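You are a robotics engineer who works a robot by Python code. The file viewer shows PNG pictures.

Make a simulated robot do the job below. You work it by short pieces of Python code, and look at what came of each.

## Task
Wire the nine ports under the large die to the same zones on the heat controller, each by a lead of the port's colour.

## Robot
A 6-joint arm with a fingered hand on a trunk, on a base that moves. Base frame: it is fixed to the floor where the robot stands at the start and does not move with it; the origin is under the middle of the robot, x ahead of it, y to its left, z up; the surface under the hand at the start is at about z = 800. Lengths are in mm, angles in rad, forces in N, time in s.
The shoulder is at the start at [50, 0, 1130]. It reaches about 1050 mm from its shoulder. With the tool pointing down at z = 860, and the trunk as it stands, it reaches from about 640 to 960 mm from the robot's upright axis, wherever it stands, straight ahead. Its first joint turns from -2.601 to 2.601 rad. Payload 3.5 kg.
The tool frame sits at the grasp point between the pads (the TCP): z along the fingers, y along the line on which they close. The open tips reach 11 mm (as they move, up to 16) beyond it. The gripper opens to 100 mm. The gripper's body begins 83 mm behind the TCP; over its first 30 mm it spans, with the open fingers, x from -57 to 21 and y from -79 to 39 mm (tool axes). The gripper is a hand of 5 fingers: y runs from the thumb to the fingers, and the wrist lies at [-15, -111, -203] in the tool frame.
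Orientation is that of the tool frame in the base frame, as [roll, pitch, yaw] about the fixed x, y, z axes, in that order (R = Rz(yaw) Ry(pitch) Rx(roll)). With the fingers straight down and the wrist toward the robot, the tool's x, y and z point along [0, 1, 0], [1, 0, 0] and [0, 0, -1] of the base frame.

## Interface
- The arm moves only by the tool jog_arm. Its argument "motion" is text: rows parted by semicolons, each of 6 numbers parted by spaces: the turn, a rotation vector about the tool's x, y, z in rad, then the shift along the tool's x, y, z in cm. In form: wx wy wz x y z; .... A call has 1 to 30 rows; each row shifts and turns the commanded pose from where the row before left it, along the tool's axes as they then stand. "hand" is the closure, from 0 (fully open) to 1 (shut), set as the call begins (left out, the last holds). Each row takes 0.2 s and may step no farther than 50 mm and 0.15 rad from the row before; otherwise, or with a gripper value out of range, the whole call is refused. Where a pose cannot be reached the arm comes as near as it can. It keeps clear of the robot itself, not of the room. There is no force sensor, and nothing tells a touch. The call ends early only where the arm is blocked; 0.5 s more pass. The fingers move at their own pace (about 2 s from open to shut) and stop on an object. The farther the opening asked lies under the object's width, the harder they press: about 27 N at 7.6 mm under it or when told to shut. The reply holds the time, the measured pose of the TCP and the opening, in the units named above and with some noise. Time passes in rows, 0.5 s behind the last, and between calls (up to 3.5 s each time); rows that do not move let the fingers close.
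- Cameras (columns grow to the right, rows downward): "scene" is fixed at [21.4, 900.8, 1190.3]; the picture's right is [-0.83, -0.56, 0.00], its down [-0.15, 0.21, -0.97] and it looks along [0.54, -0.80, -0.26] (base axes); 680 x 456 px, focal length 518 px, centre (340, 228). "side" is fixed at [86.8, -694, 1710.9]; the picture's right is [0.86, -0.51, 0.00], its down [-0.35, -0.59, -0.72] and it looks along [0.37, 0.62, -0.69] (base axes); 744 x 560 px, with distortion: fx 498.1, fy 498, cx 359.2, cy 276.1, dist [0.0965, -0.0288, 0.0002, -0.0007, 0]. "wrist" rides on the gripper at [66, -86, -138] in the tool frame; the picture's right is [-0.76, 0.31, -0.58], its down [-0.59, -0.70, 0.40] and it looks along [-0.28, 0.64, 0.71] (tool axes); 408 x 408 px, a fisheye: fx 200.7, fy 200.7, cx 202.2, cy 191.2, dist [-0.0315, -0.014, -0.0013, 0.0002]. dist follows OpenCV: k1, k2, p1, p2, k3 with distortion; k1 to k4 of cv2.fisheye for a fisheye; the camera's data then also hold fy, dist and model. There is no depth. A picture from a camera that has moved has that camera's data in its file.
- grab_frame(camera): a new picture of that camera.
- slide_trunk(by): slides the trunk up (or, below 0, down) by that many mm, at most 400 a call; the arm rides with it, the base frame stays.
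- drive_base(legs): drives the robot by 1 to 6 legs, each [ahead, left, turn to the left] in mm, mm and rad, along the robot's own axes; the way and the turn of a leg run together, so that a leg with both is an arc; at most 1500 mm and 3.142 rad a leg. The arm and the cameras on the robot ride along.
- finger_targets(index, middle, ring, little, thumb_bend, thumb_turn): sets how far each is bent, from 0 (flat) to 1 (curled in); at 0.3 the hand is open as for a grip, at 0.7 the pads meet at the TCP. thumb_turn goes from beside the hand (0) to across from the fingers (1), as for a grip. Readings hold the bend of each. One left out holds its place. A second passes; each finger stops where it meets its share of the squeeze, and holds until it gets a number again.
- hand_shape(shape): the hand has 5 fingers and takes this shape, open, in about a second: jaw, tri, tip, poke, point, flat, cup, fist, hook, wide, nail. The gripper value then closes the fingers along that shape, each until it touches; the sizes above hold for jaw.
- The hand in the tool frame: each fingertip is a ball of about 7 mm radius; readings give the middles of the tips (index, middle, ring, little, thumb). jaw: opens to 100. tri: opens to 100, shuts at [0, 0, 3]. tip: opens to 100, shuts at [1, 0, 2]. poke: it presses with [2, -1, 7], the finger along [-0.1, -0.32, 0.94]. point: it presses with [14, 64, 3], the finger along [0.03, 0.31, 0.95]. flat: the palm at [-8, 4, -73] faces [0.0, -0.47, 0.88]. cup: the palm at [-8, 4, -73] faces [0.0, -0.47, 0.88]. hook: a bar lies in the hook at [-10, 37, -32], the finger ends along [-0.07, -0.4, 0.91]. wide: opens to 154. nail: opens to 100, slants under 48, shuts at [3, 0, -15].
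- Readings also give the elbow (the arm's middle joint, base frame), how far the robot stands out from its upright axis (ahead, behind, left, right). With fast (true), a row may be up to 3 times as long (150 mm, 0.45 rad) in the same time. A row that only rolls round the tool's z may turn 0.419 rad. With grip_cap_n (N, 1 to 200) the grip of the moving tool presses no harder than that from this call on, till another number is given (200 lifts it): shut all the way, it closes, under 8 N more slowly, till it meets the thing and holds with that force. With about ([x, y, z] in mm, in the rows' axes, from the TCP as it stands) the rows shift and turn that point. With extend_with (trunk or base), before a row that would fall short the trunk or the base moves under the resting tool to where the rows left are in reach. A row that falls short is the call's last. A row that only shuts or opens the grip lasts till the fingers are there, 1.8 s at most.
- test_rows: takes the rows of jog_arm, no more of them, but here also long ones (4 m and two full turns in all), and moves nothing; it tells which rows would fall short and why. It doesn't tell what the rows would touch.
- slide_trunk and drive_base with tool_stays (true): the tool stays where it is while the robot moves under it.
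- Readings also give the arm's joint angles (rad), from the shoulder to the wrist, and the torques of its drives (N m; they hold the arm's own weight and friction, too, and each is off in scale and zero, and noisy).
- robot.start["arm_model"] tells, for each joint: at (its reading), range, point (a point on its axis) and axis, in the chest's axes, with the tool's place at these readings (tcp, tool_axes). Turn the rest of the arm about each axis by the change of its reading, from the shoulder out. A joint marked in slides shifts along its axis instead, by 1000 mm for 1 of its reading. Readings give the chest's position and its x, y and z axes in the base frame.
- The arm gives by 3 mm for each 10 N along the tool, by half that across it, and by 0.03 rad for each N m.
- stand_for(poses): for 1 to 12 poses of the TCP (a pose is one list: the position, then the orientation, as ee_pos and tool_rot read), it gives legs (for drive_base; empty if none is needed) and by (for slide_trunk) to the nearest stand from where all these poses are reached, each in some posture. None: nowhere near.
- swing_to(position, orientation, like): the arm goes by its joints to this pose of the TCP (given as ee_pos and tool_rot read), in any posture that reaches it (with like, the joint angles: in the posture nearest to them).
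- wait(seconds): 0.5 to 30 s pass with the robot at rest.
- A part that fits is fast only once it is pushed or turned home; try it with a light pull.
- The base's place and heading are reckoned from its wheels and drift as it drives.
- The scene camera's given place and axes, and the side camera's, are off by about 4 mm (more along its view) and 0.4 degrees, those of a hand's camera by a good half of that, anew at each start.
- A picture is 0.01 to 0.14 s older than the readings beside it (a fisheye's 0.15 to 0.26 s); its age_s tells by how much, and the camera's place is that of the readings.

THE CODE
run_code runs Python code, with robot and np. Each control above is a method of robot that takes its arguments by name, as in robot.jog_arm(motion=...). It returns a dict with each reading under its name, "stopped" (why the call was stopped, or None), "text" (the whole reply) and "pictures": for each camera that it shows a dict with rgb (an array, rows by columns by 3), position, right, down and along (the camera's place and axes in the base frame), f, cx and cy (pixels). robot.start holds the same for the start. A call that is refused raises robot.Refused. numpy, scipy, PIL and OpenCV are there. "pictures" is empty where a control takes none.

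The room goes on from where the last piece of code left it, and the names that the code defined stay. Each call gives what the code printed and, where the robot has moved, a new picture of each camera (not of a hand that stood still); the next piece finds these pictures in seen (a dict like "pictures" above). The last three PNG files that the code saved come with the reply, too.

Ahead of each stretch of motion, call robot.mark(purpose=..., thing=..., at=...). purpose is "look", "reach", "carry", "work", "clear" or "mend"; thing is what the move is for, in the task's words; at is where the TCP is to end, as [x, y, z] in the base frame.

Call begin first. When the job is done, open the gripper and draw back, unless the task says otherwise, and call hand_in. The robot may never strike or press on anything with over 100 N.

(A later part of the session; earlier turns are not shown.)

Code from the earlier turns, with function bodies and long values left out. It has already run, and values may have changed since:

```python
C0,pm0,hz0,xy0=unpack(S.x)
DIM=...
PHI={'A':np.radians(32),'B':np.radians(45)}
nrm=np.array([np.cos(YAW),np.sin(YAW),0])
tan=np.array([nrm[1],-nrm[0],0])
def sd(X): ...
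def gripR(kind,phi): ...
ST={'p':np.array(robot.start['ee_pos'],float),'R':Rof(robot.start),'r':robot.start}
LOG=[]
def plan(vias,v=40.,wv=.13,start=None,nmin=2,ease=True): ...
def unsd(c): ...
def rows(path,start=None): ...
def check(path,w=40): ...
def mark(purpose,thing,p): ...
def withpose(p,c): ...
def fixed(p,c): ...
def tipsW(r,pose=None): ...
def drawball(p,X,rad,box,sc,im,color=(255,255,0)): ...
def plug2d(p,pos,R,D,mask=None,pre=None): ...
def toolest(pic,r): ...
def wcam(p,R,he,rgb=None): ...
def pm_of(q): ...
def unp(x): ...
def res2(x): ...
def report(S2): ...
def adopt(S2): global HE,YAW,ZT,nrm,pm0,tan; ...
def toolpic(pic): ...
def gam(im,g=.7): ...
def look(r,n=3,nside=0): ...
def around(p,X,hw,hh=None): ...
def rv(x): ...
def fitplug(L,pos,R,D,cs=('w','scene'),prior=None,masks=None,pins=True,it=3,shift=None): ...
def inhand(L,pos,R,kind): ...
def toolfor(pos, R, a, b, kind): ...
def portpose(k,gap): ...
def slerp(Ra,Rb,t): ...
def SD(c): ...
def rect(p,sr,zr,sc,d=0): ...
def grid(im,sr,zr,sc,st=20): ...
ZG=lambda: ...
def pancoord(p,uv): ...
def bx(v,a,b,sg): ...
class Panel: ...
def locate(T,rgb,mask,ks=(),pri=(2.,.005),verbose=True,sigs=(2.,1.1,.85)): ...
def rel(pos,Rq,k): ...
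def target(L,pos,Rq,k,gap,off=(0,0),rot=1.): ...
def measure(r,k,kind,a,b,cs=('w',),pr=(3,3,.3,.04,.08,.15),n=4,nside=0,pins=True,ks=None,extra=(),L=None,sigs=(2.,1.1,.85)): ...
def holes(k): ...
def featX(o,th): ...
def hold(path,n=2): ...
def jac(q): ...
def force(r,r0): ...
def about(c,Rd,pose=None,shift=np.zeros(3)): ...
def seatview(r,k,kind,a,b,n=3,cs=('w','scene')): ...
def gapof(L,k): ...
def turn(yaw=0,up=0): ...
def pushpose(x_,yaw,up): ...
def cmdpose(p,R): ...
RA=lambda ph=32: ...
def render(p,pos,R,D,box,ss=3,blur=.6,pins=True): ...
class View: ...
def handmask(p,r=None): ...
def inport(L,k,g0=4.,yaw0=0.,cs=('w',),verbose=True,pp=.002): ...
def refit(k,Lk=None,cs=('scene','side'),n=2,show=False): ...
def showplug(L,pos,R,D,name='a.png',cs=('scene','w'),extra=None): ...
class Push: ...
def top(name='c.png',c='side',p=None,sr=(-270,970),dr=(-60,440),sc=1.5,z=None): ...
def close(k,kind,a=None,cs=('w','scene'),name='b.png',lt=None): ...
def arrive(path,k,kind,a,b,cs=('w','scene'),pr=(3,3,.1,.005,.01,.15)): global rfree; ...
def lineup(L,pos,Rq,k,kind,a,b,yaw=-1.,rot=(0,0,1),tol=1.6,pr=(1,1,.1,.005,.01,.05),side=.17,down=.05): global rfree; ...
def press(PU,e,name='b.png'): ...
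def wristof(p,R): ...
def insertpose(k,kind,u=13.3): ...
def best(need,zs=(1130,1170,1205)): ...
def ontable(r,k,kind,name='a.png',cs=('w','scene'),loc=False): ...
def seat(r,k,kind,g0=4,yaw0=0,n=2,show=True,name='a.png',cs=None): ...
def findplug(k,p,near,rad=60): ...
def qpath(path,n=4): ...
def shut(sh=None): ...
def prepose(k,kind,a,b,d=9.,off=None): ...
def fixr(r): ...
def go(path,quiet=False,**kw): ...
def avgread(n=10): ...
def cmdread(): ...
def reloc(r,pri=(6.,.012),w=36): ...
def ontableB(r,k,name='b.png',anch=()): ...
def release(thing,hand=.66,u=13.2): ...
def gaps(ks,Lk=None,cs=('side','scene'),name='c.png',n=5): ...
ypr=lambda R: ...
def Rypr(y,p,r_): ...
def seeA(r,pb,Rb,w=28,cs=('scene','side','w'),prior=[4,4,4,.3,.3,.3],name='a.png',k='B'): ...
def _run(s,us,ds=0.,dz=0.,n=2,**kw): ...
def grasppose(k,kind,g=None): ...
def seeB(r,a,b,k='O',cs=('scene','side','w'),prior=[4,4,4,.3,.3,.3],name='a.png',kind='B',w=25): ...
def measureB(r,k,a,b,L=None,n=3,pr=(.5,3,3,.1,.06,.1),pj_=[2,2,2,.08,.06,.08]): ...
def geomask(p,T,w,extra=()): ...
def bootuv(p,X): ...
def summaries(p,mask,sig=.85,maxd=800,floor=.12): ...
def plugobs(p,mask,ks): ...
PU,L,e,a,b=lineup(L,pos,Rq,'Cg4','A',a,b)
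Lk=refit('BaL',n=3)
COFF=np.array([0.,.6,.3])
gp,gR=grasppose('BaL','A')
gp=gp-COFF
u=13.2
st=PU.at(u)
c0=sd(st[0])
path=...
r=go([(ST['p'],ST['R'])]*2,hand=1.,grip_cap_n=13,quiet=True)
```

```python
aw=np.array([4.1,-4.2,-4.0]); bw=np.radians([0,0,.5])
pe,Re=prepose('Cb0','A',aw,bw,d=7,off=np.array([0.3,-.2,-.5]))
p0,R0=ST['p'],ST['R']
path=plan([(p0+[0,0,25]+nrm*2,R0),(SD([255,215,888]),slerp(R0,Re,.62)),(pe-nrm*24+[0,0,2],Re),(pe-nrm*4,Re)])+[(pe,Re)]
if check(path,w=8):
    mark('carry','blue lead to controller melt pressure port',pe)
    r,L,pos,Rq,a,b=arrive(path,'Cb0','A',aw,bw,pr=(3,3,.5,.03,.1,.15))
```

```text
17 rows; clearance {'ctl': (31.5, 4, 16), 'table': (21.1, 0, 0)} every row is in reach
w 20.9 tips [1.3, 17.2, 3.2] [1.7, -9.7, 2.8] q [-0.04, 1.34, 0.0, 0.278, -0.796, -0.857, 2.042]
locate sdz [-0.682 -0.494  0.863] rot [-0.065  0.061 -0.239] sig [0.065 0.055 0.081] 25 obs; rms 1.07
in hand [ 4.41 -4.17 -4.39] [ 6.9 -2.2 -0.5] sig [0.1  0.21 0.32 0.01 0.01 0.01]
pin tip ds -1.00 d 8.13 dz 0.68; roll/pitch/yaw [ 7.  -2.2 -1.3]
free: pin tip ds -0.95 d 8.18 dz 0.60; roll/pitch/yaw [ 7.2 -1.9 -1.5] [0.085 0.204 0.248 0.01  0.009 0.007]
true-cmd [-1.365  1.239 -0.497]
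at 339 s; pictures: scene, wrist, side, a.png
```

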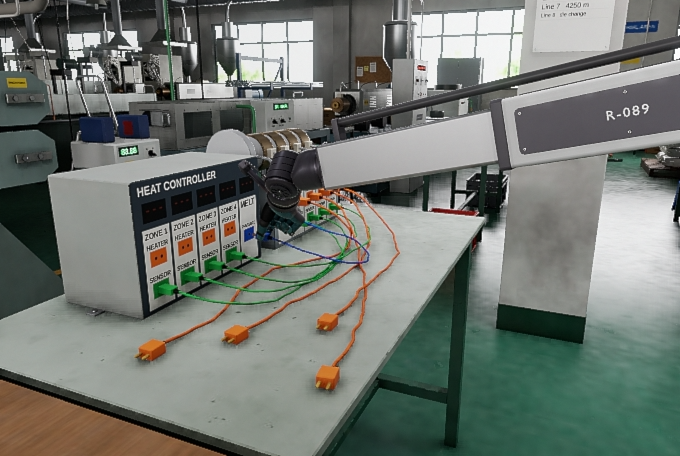

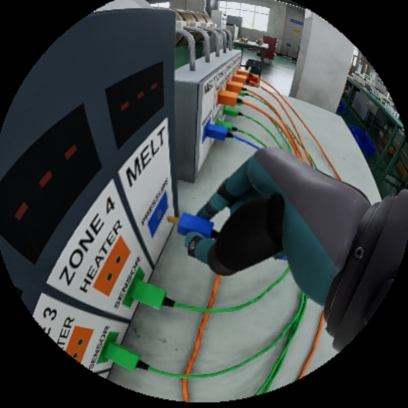

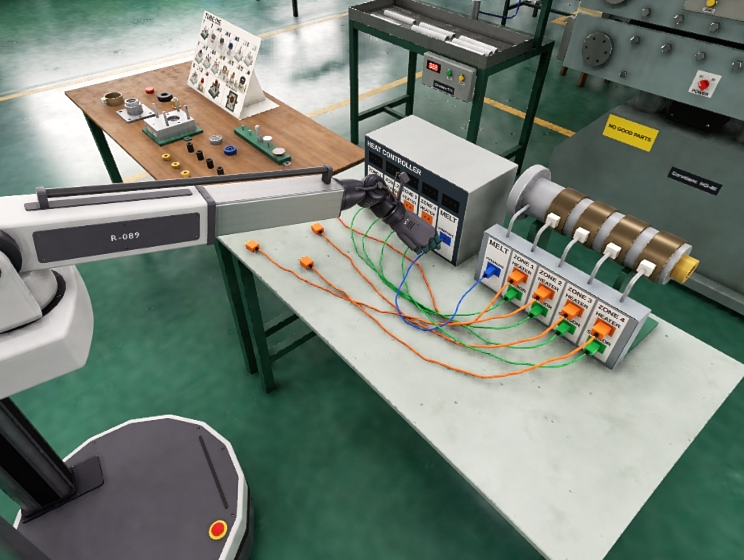

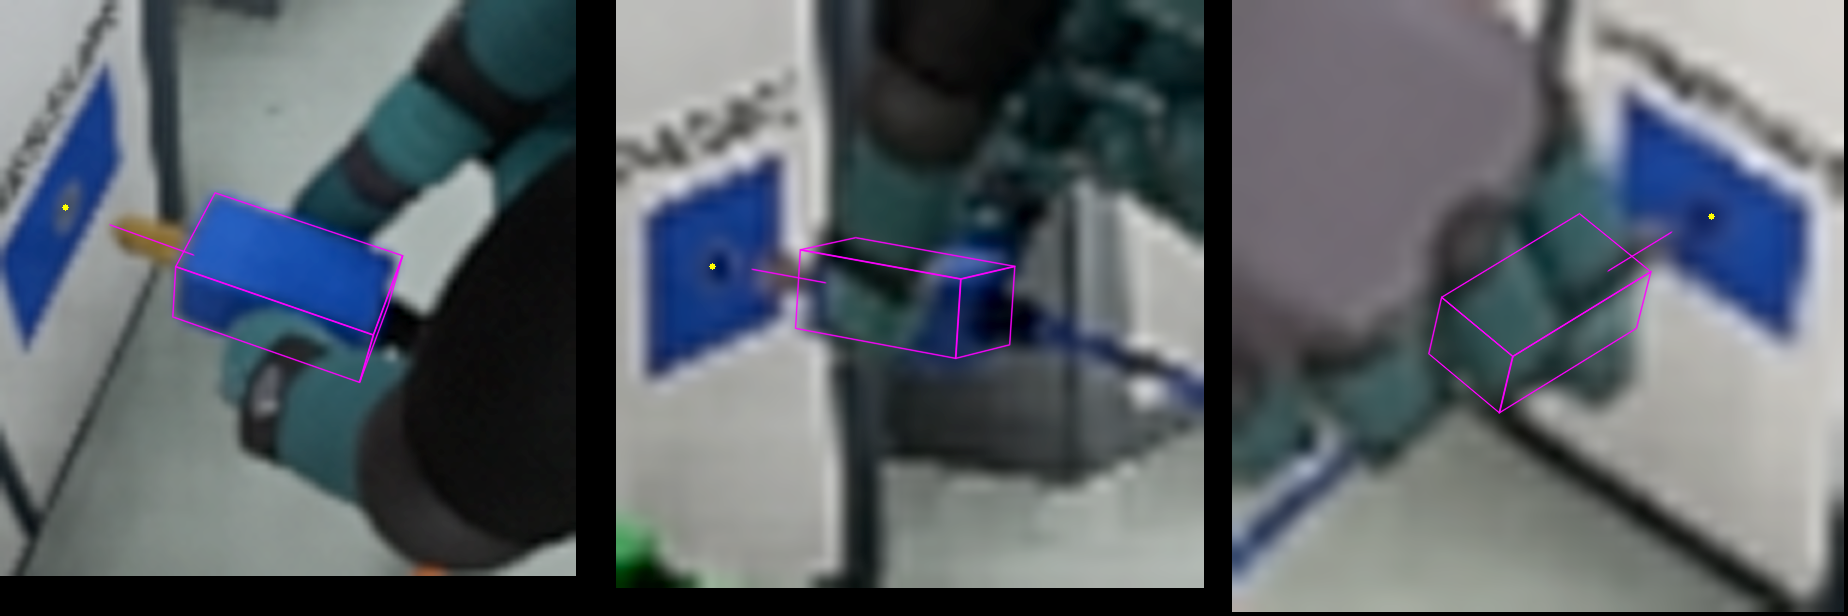

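```python
mark('work','press blue plug into controller melt pressure port',pm0['Cb0']-nrm*12+[0,0,5])
PU,L,e,a,b=lineup(L,pos,Rq,'Cb0','A',a,b,yaw=-.5,rot=(.85,.8,.7),pr=(1,1,.3,.03,.05,.05))
print(e); showplug(L,*L['plug'],DIM['B'],cs=('w','scene'),extra=holes('Cb0'))
```

```text
locate sdz [-0.899 -0.499 -1.447] rot [ 0.059  0.015 -0.317] sig [0.063 0.054 0.078] 26 obs; rms 1.55
in hand [ 3.84 -3.92 -4.34] [ 6.8 -0.3 -2.1] sig [0.08 0.19 0.23 0.01 0.01 0.01]
pin tip ds 1.90 d 2.83 dz -0.52; roll/pitch/yaw [ 0.9  1.3 -2.6]
true-cmd [-0.863 -0.003 -0.136]
[ 1.9    2.827 -0.524]
at 340 s; pictures: scene, wrist, side, a.png
```

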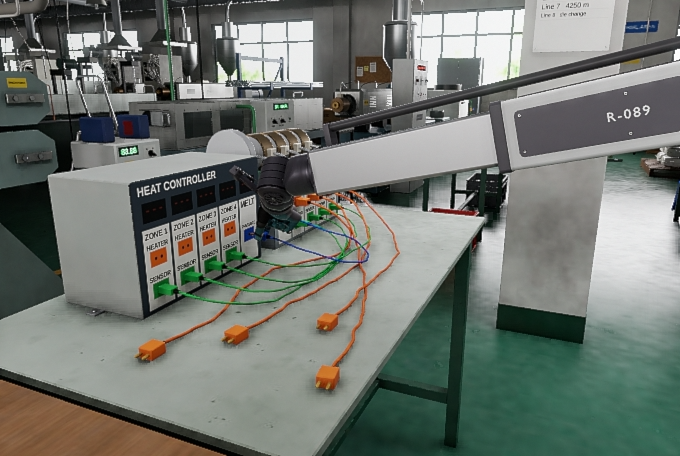

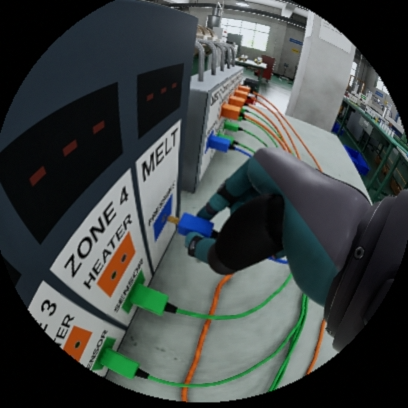

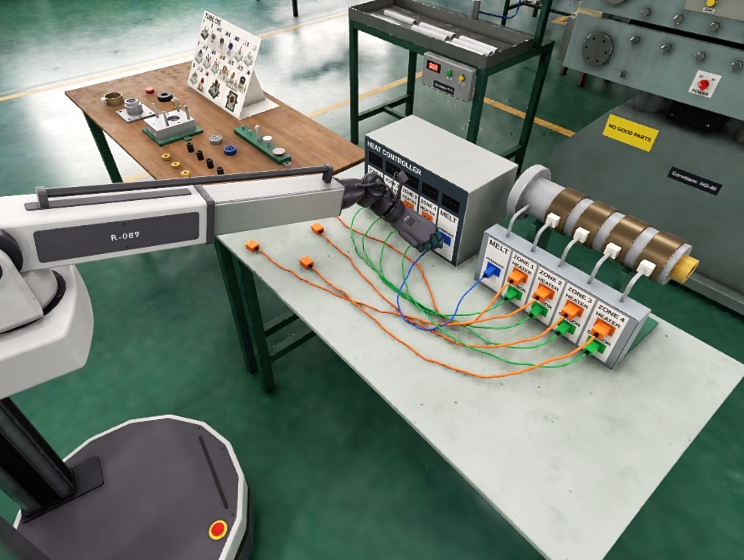

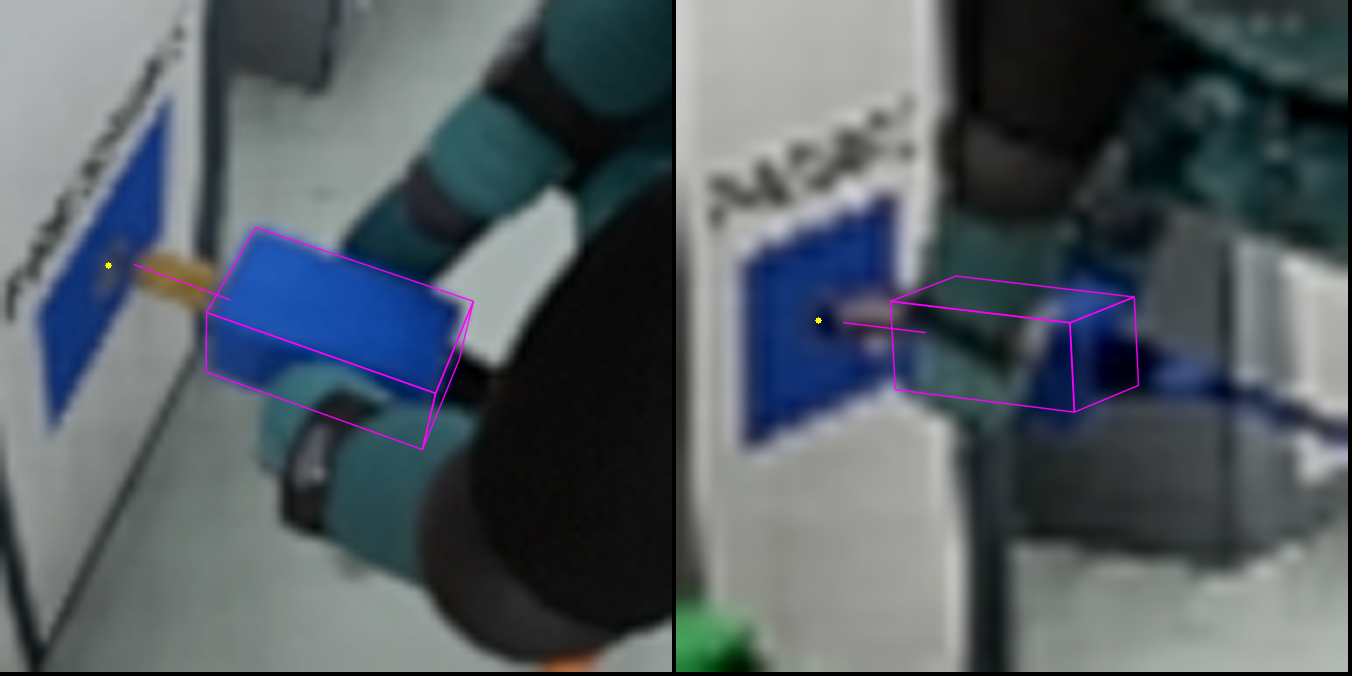

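```python
ap,bp=np.array([4.41,-4.17,-4.39]),np.radians([6.9,-2.2,-.5])
L,pos,Rq,a,b=measure(r,'Cb0','A',ap,bp,n=4,nside=4,pr=(.3,.5,.3,.02,.02,.02))
pos2,Rq2,x,sg=fitplug(L,pos,Rq,DIM['B'],cs=('w','scene'),prior=[2,2,2,.05,.05,.05]); print(rel(pos2,Rq2,'Cb0'),sg)
showplug(L,pos2,Rq2,DIM['B'],cs=('w','scene','side'),extra=holes('Cb0'))
```

```text
locate sdz [ 2.091 -0.444  2.003] rot [-0.561 -0.074  0.147] sig [0.531 0.689 1.056] 3 obs; rms 2.28
in hand [ 3.81 -4.02 -4.54] [ 7.   0.  -2.2] sig [0.08 0.18 0.22 0.01 0.01 0.01]
pin tip ds 2.21 d 8.74 dz 0.56; roll/pitch/yaw [ 6.7 -0.  -2.6]
pin tip ds 2.47 d 8.72 dz 0.18; roll/pitch/yaw [ 6.7  0.3 -2.9] [0.114 0.248 0.31  0.011 0.01  0.008]
at 340 s; pictures: a.png
```

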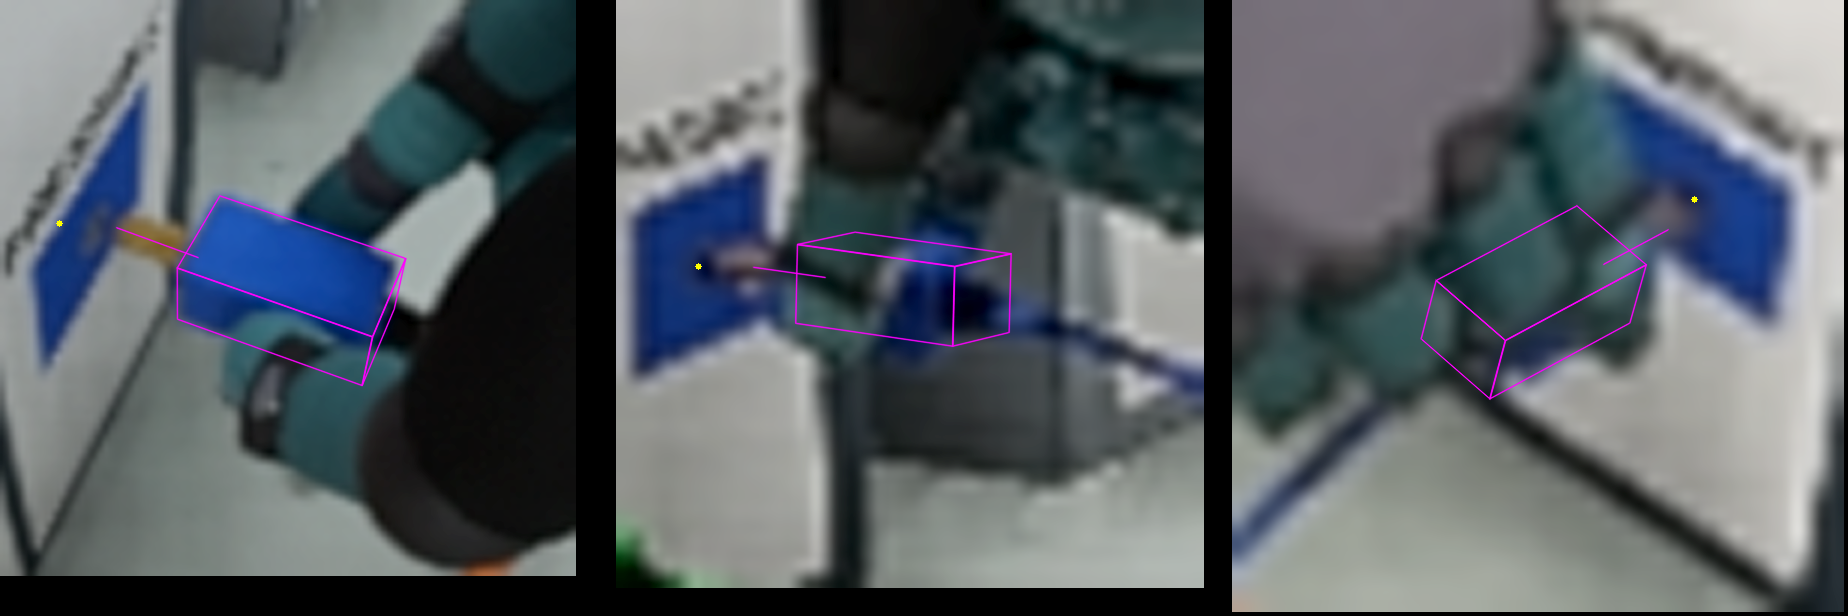

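```python
r=ST['r']
L,pos,Rq,a,b=measure(r,'Cb0','A',ap,bp,n=4,nside=4,pr=(.3,.5,.3,.02,.02,.02))
pos2,Rq2,x,sg=fitplug(L,pos,Rq,DIM['B'],cs=('w','scene'),prior=[2,2,2,.05,.05,.05]); print(rel(pos2,Rq2,'Cb0'),sg)
G=L['T'][1]@gripR('A',PHI['A']).T; pos3,Rq3=L['T'][0]+G@ap,G@rv(bp); print('old in-hand:',rel(pos3,Rq3,'Cb0'))
showplug(L,pos2,Rq2,DIM['B'],cs=('w','scene','side'),extra=holes('Cb0'))
showplug(L,pos3,Rq3,DIM['B'],cs=('w','scene','side'),extra=holes('Cb0'),name='b.png')
```

```text
locate sdz [-0.895 -0.498 -1.445] rot [ 0.059  0.017 -0.314] sig [0.063 0.054 0.078] 26 obs; rms 1.54
in hand [ 3.98 -4.09 -4.57] [ 6.9 -1.4 -1.3] sig [0.08 0.18 0.22 0.01 0.01 0.01]
pin tip ds 1.67 d 2.67 dz -0.22; roll/pitch/yaw [ 0.9  0.3 -1.7]
pin tip ds 1.66 d 2.68 dz -0.14; roll/pitch/yaw [ 0.8  0.2 -1.7] [0.092 0.211 0.258 0.011 0.009 0.007]
old in-hand: pin tip ds 1.32 d 2.23 dz 0.35; roll/pitch/yaw [ 1.  -0.5 -0.9]
at 340 s; pictures: a.png, b.png
```

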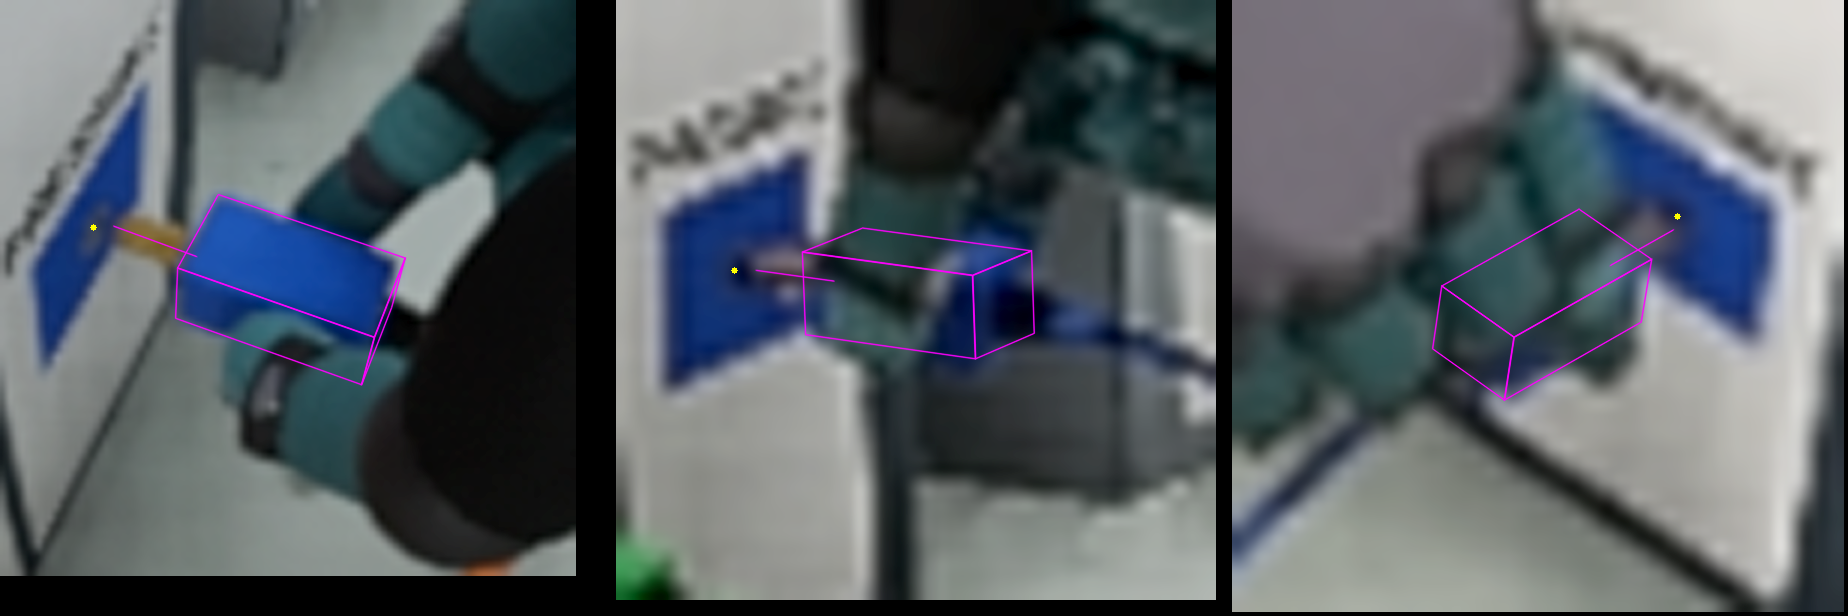

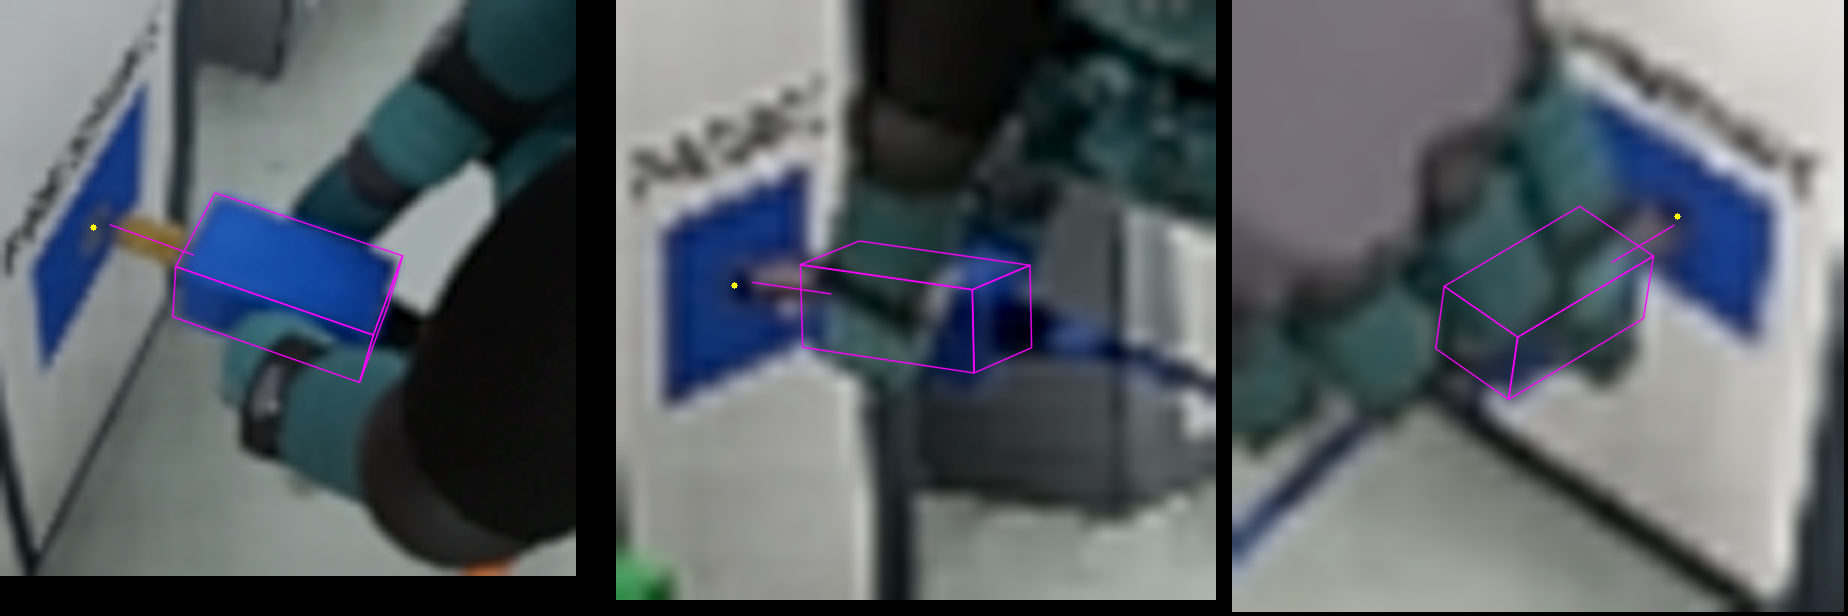

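```python
PU=Push(L,pos3,Rq3,'Cb0','A',side=.17,down=.05)
r=PU.run([-1.5,1,4,7.5])
L,pos,Rq,a,b=measure(r,'Cb0','A',ap,bp,n=3,nside=2,pr=(1,1,.3,.03,.05,.05),pins=False)
showplug(L,pos,Rq,DIM['B'],cs=('w','scene'),extra=holes('Cb0'))
```

```text
u 7.5 F [-0.5  3.7 -0.2] tips [0.0, 17.7, 3.0] [0.5, -9.2, 1.7]
locate sdz [-0.856 -0.991 -0.722] rot [ 0.001  0.035 -0.262] sig [0.067 0.056 0.083] 24 obs; rms 1.24
in hand [ 2.73 -4.03 -4.41] [  6.8 -10.4   4.1] sig [0.11 0.21 0.25 0.01 0.02 0.01]
pin tip ds -3.38 d -4.81 dz 4.26; roll/pitch/yaw [ 0.9 -8.5  4.1]
at 341 s; pictures: scene, wrist, side, a.png
```

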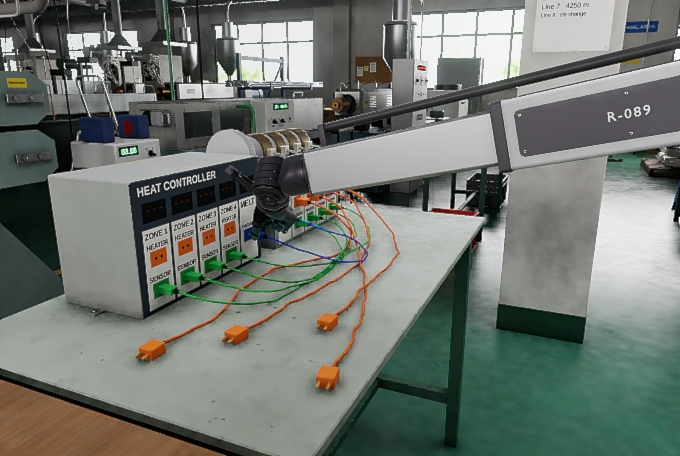

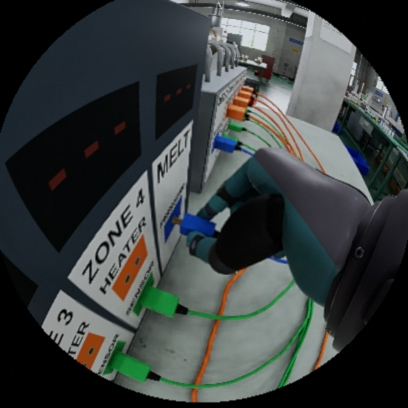

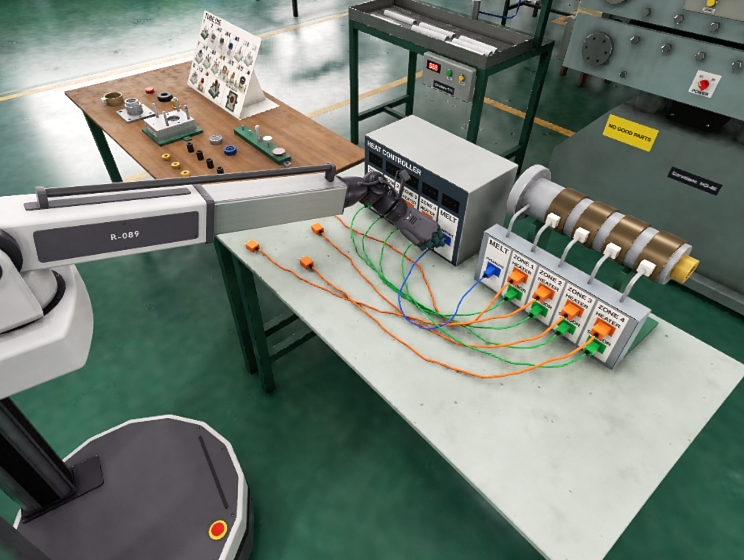

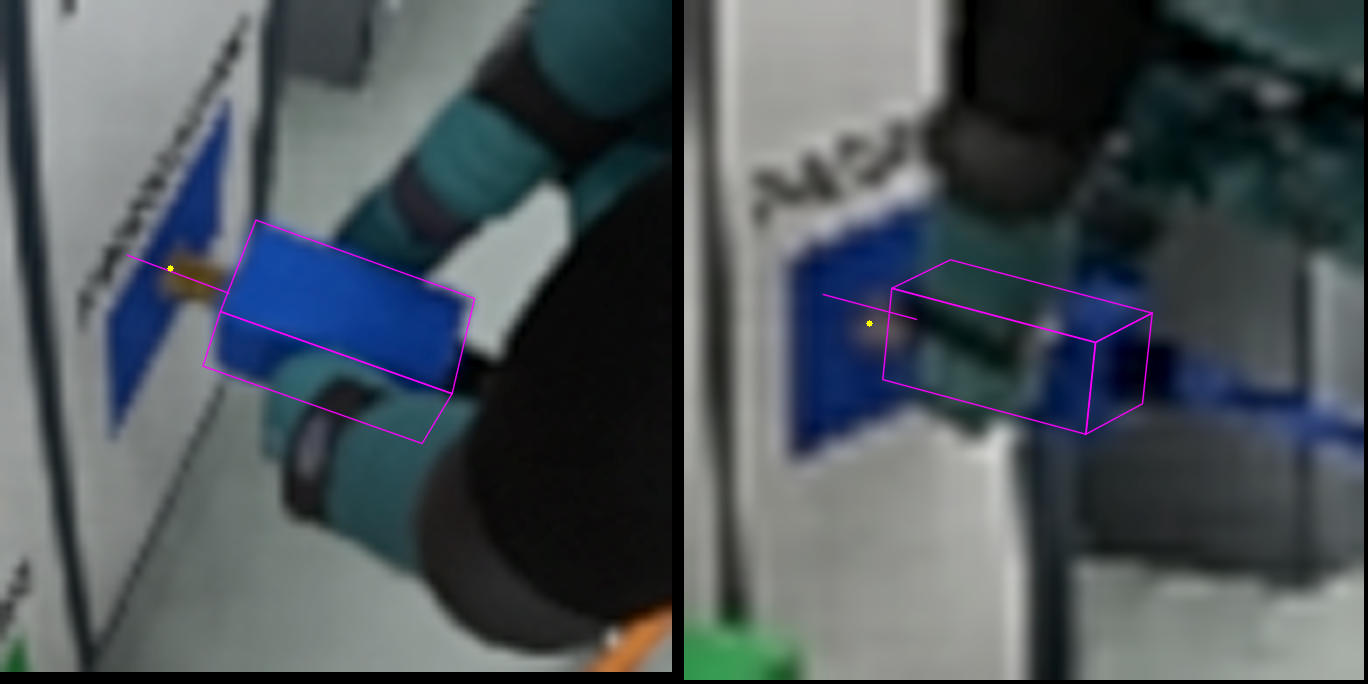

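```python
x,_=inport(L,'Cb0',9,0,cs=('w',))
r=PU.run([7.5,10,13],grip_cap_n=24)
L,x=seat(r,'Cb0','A',5,0)
```

```text
gap 9.56 yaw -2.0 pitch -0.0 ds -0.26 rms 0.62
u 13 F [-1.   7.  -0.5] tips [0.0, 17.7, 3.0] [0.1, -8.1, 1.0]
locate sdz [ 0.171 -0.255  0.12 ] rot [ 0.099  0.129 -0.294] sig [0.067 0.056 0.086] 23 obs; rms 1.66
gap 5.97 yaw -1.4 pitch -0.1 ds -0.19 rms 0.67
in hand [ 1.9 -4.9 -4.7] [ 5.9 -1.8 -0.9] true-cmd [-3.1 -1.   0.7] tool sdz [-6.1 22.7  4.2]
at 343 s; pictures: scene, wrist, side, a.png
```

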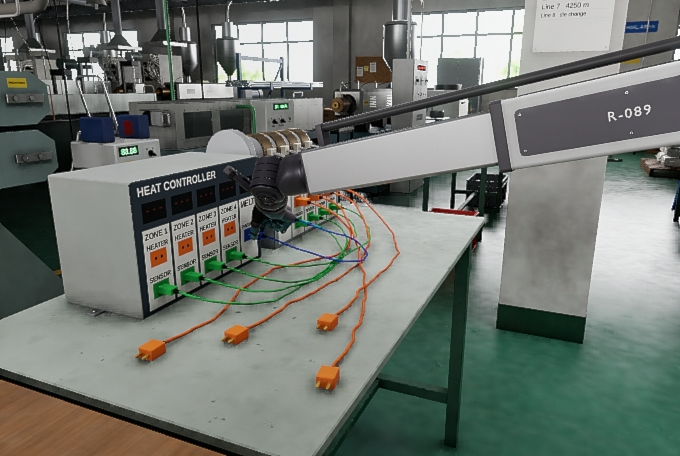

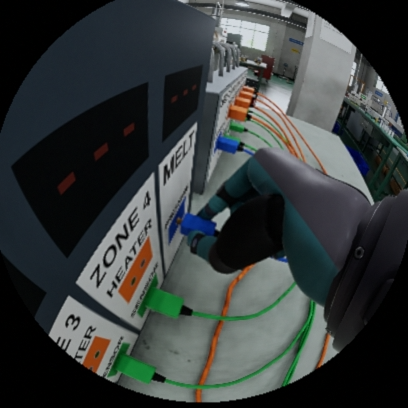

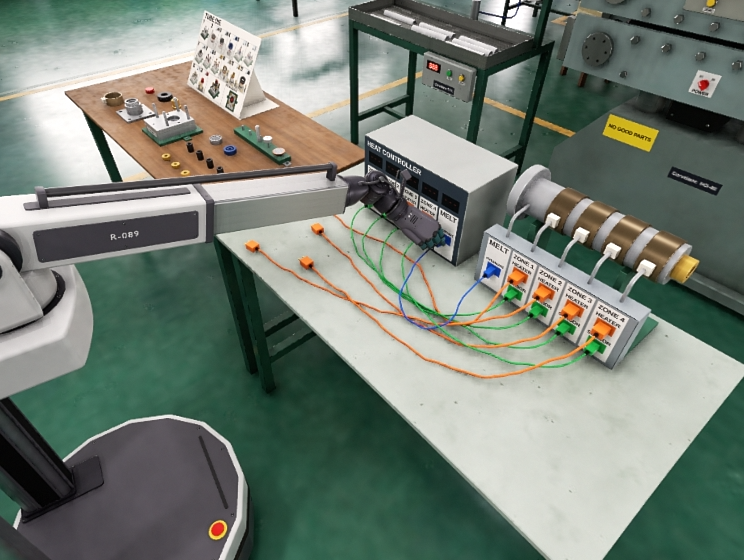

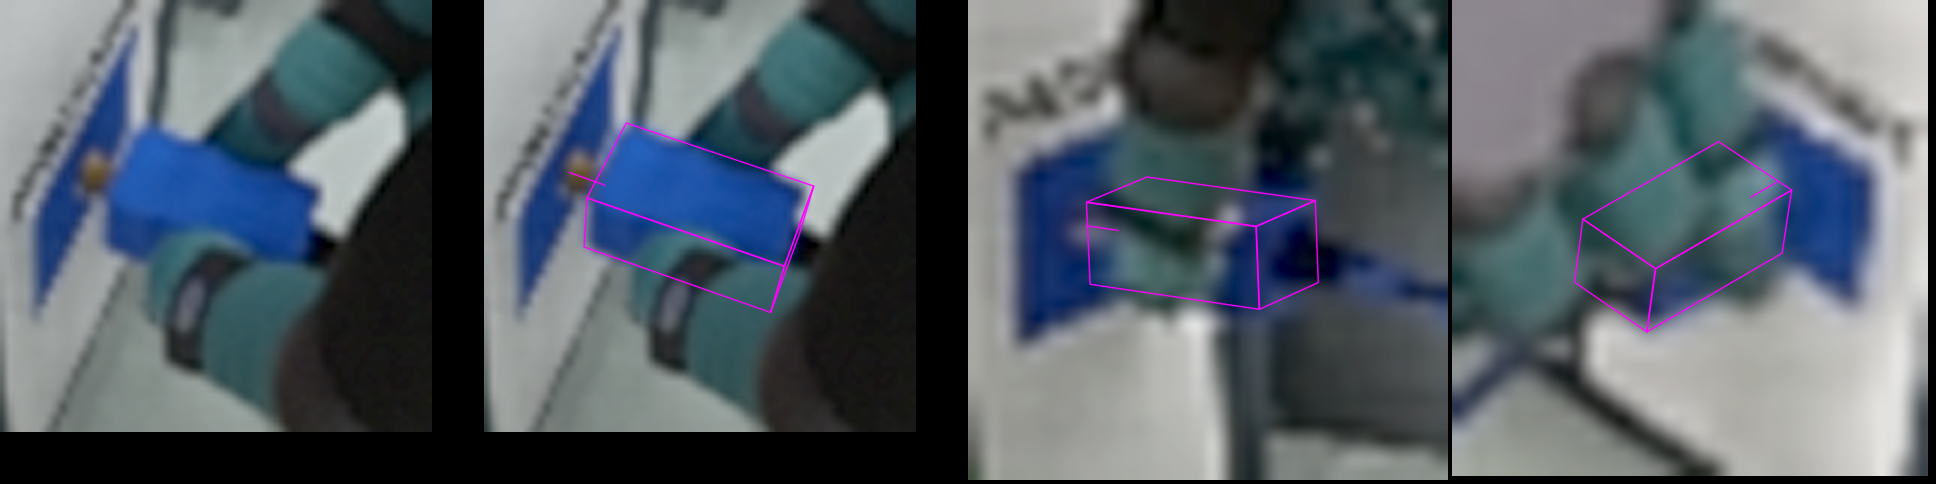

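```python
PU.adj=PU.adj+tan*.3
r=PU.run([16,19,22.3],grip_cap_n=200)
L,x=seat(r,'Cb0','A',1,0)
```

```text
u 22.3 F [-1.5 15.  -2.7] tips [0.3, 16.5, 2.6] [-0.3, -7.3, 1.2]
locate sdz [-0.87   0.645 -0.575] rot [ 0.051  0.046 -0.162] sig [0.063 0.057 0.091] 23 obs; rms 1.51
gap -0.10 yaw 0.3 pitch -0.2 ds -0.23 rms 0.62
in hand [ 1.3 -5.1 -5. ] [ 5.9 -2.   1. ] true-cmd [-5.4 -3.2  1.5] tool sdz [-5.7 16.   4.5]
at 344 s; pictures: scene, wrist, side, a.png
```

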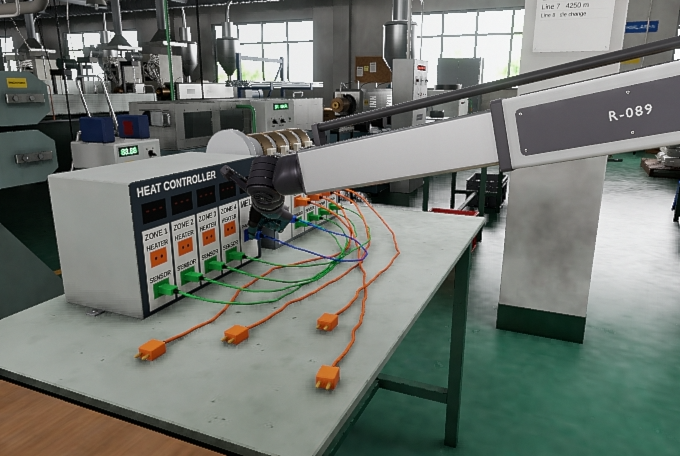

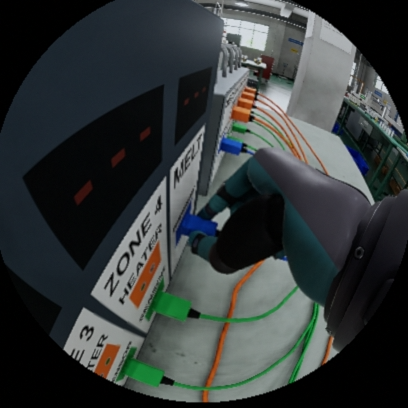

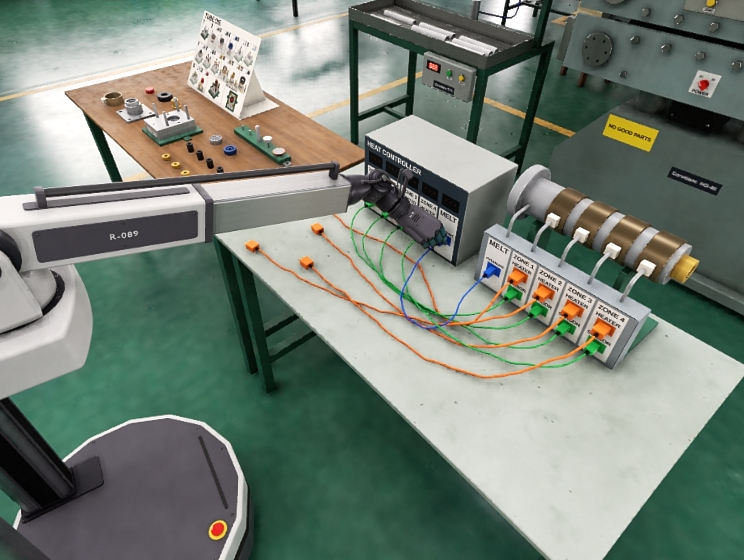

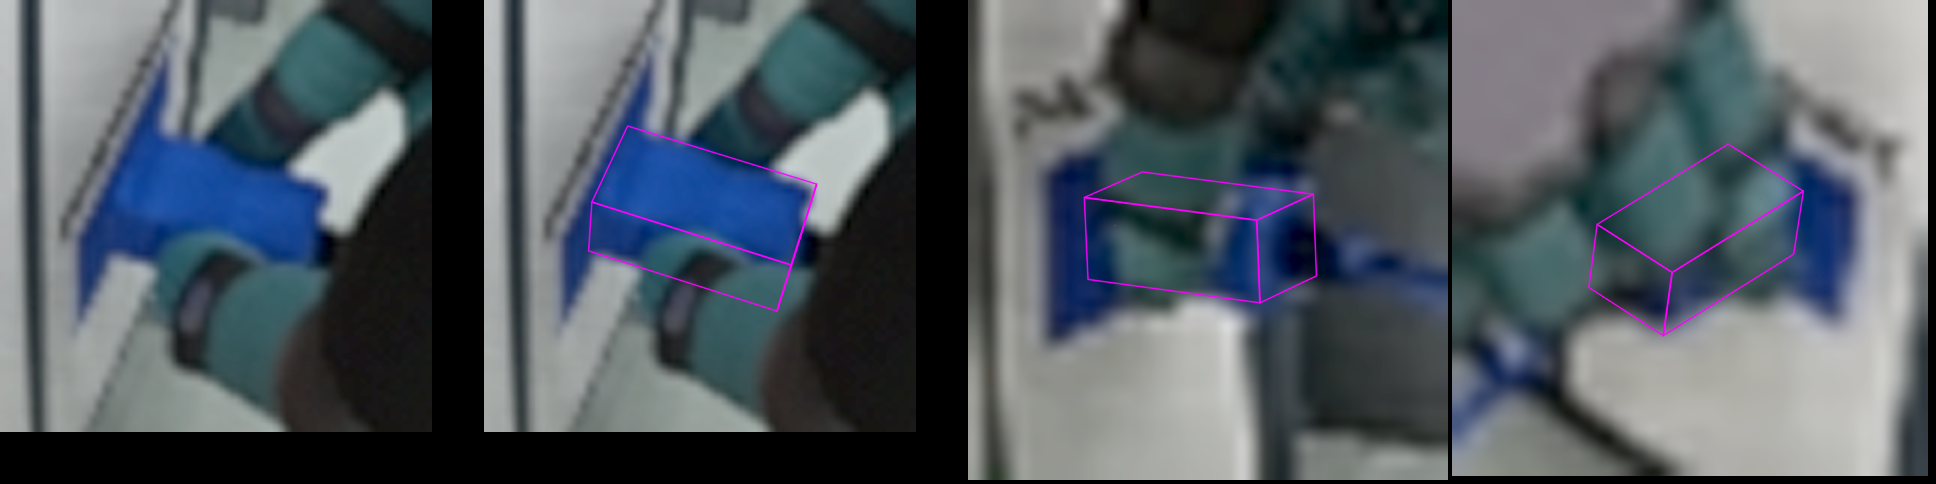

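```python
mark('work','light pull on blue plug in controller',PU.at(11.5)[0])
r=PU.run([18.5,15,11.5])
L,x=seat(r,'Cb0','A',.5,0)
Lk=refit('OdL',n=3); refit('ObL',Lk); refit('OcL',Lk); refit('OaL',Lk)
top('c.png',p=Lk['side'])
```

```text
u 11.5 F [-2.4 -3.4 -2.1] tips [0.3, 16.5, 2.6] [0.8, -8.4, 2.0]
locate sdz [-0.108 -0.036 -0.408] rot [-0.004  0.116 -0.026] sig [0.067 0.058 0.09 ] 23 obs; rms 2.37
gap 0.56 yaw -2.4 pitch -0.1 ds -0.21 rms 0.6
in hand [ 3.3 -4.5 -4. ] [ 6.  -1.7 -2.1] true-cmd [ 2.2  0.4 -0. ] tool sdz [-6.1 18.7  3.5]
OdL moved [ 0.  -0.1] -0.3 now [ 58.3 300.1 808.8] 91.1
ObL moved [ 0. -0.] 0.4 now [-42.1 187.5 808.8] 85.4
OcL moved [ 0.1 -0.6] -0.4 now [-96.8 373.3 808.8] 99.5
OaL moved [-0.  0.] 0.2 now [-135.   101.8  808.8] 90.5
at 345 s; pictures: scene, wrist, side, a.png, c.png
```

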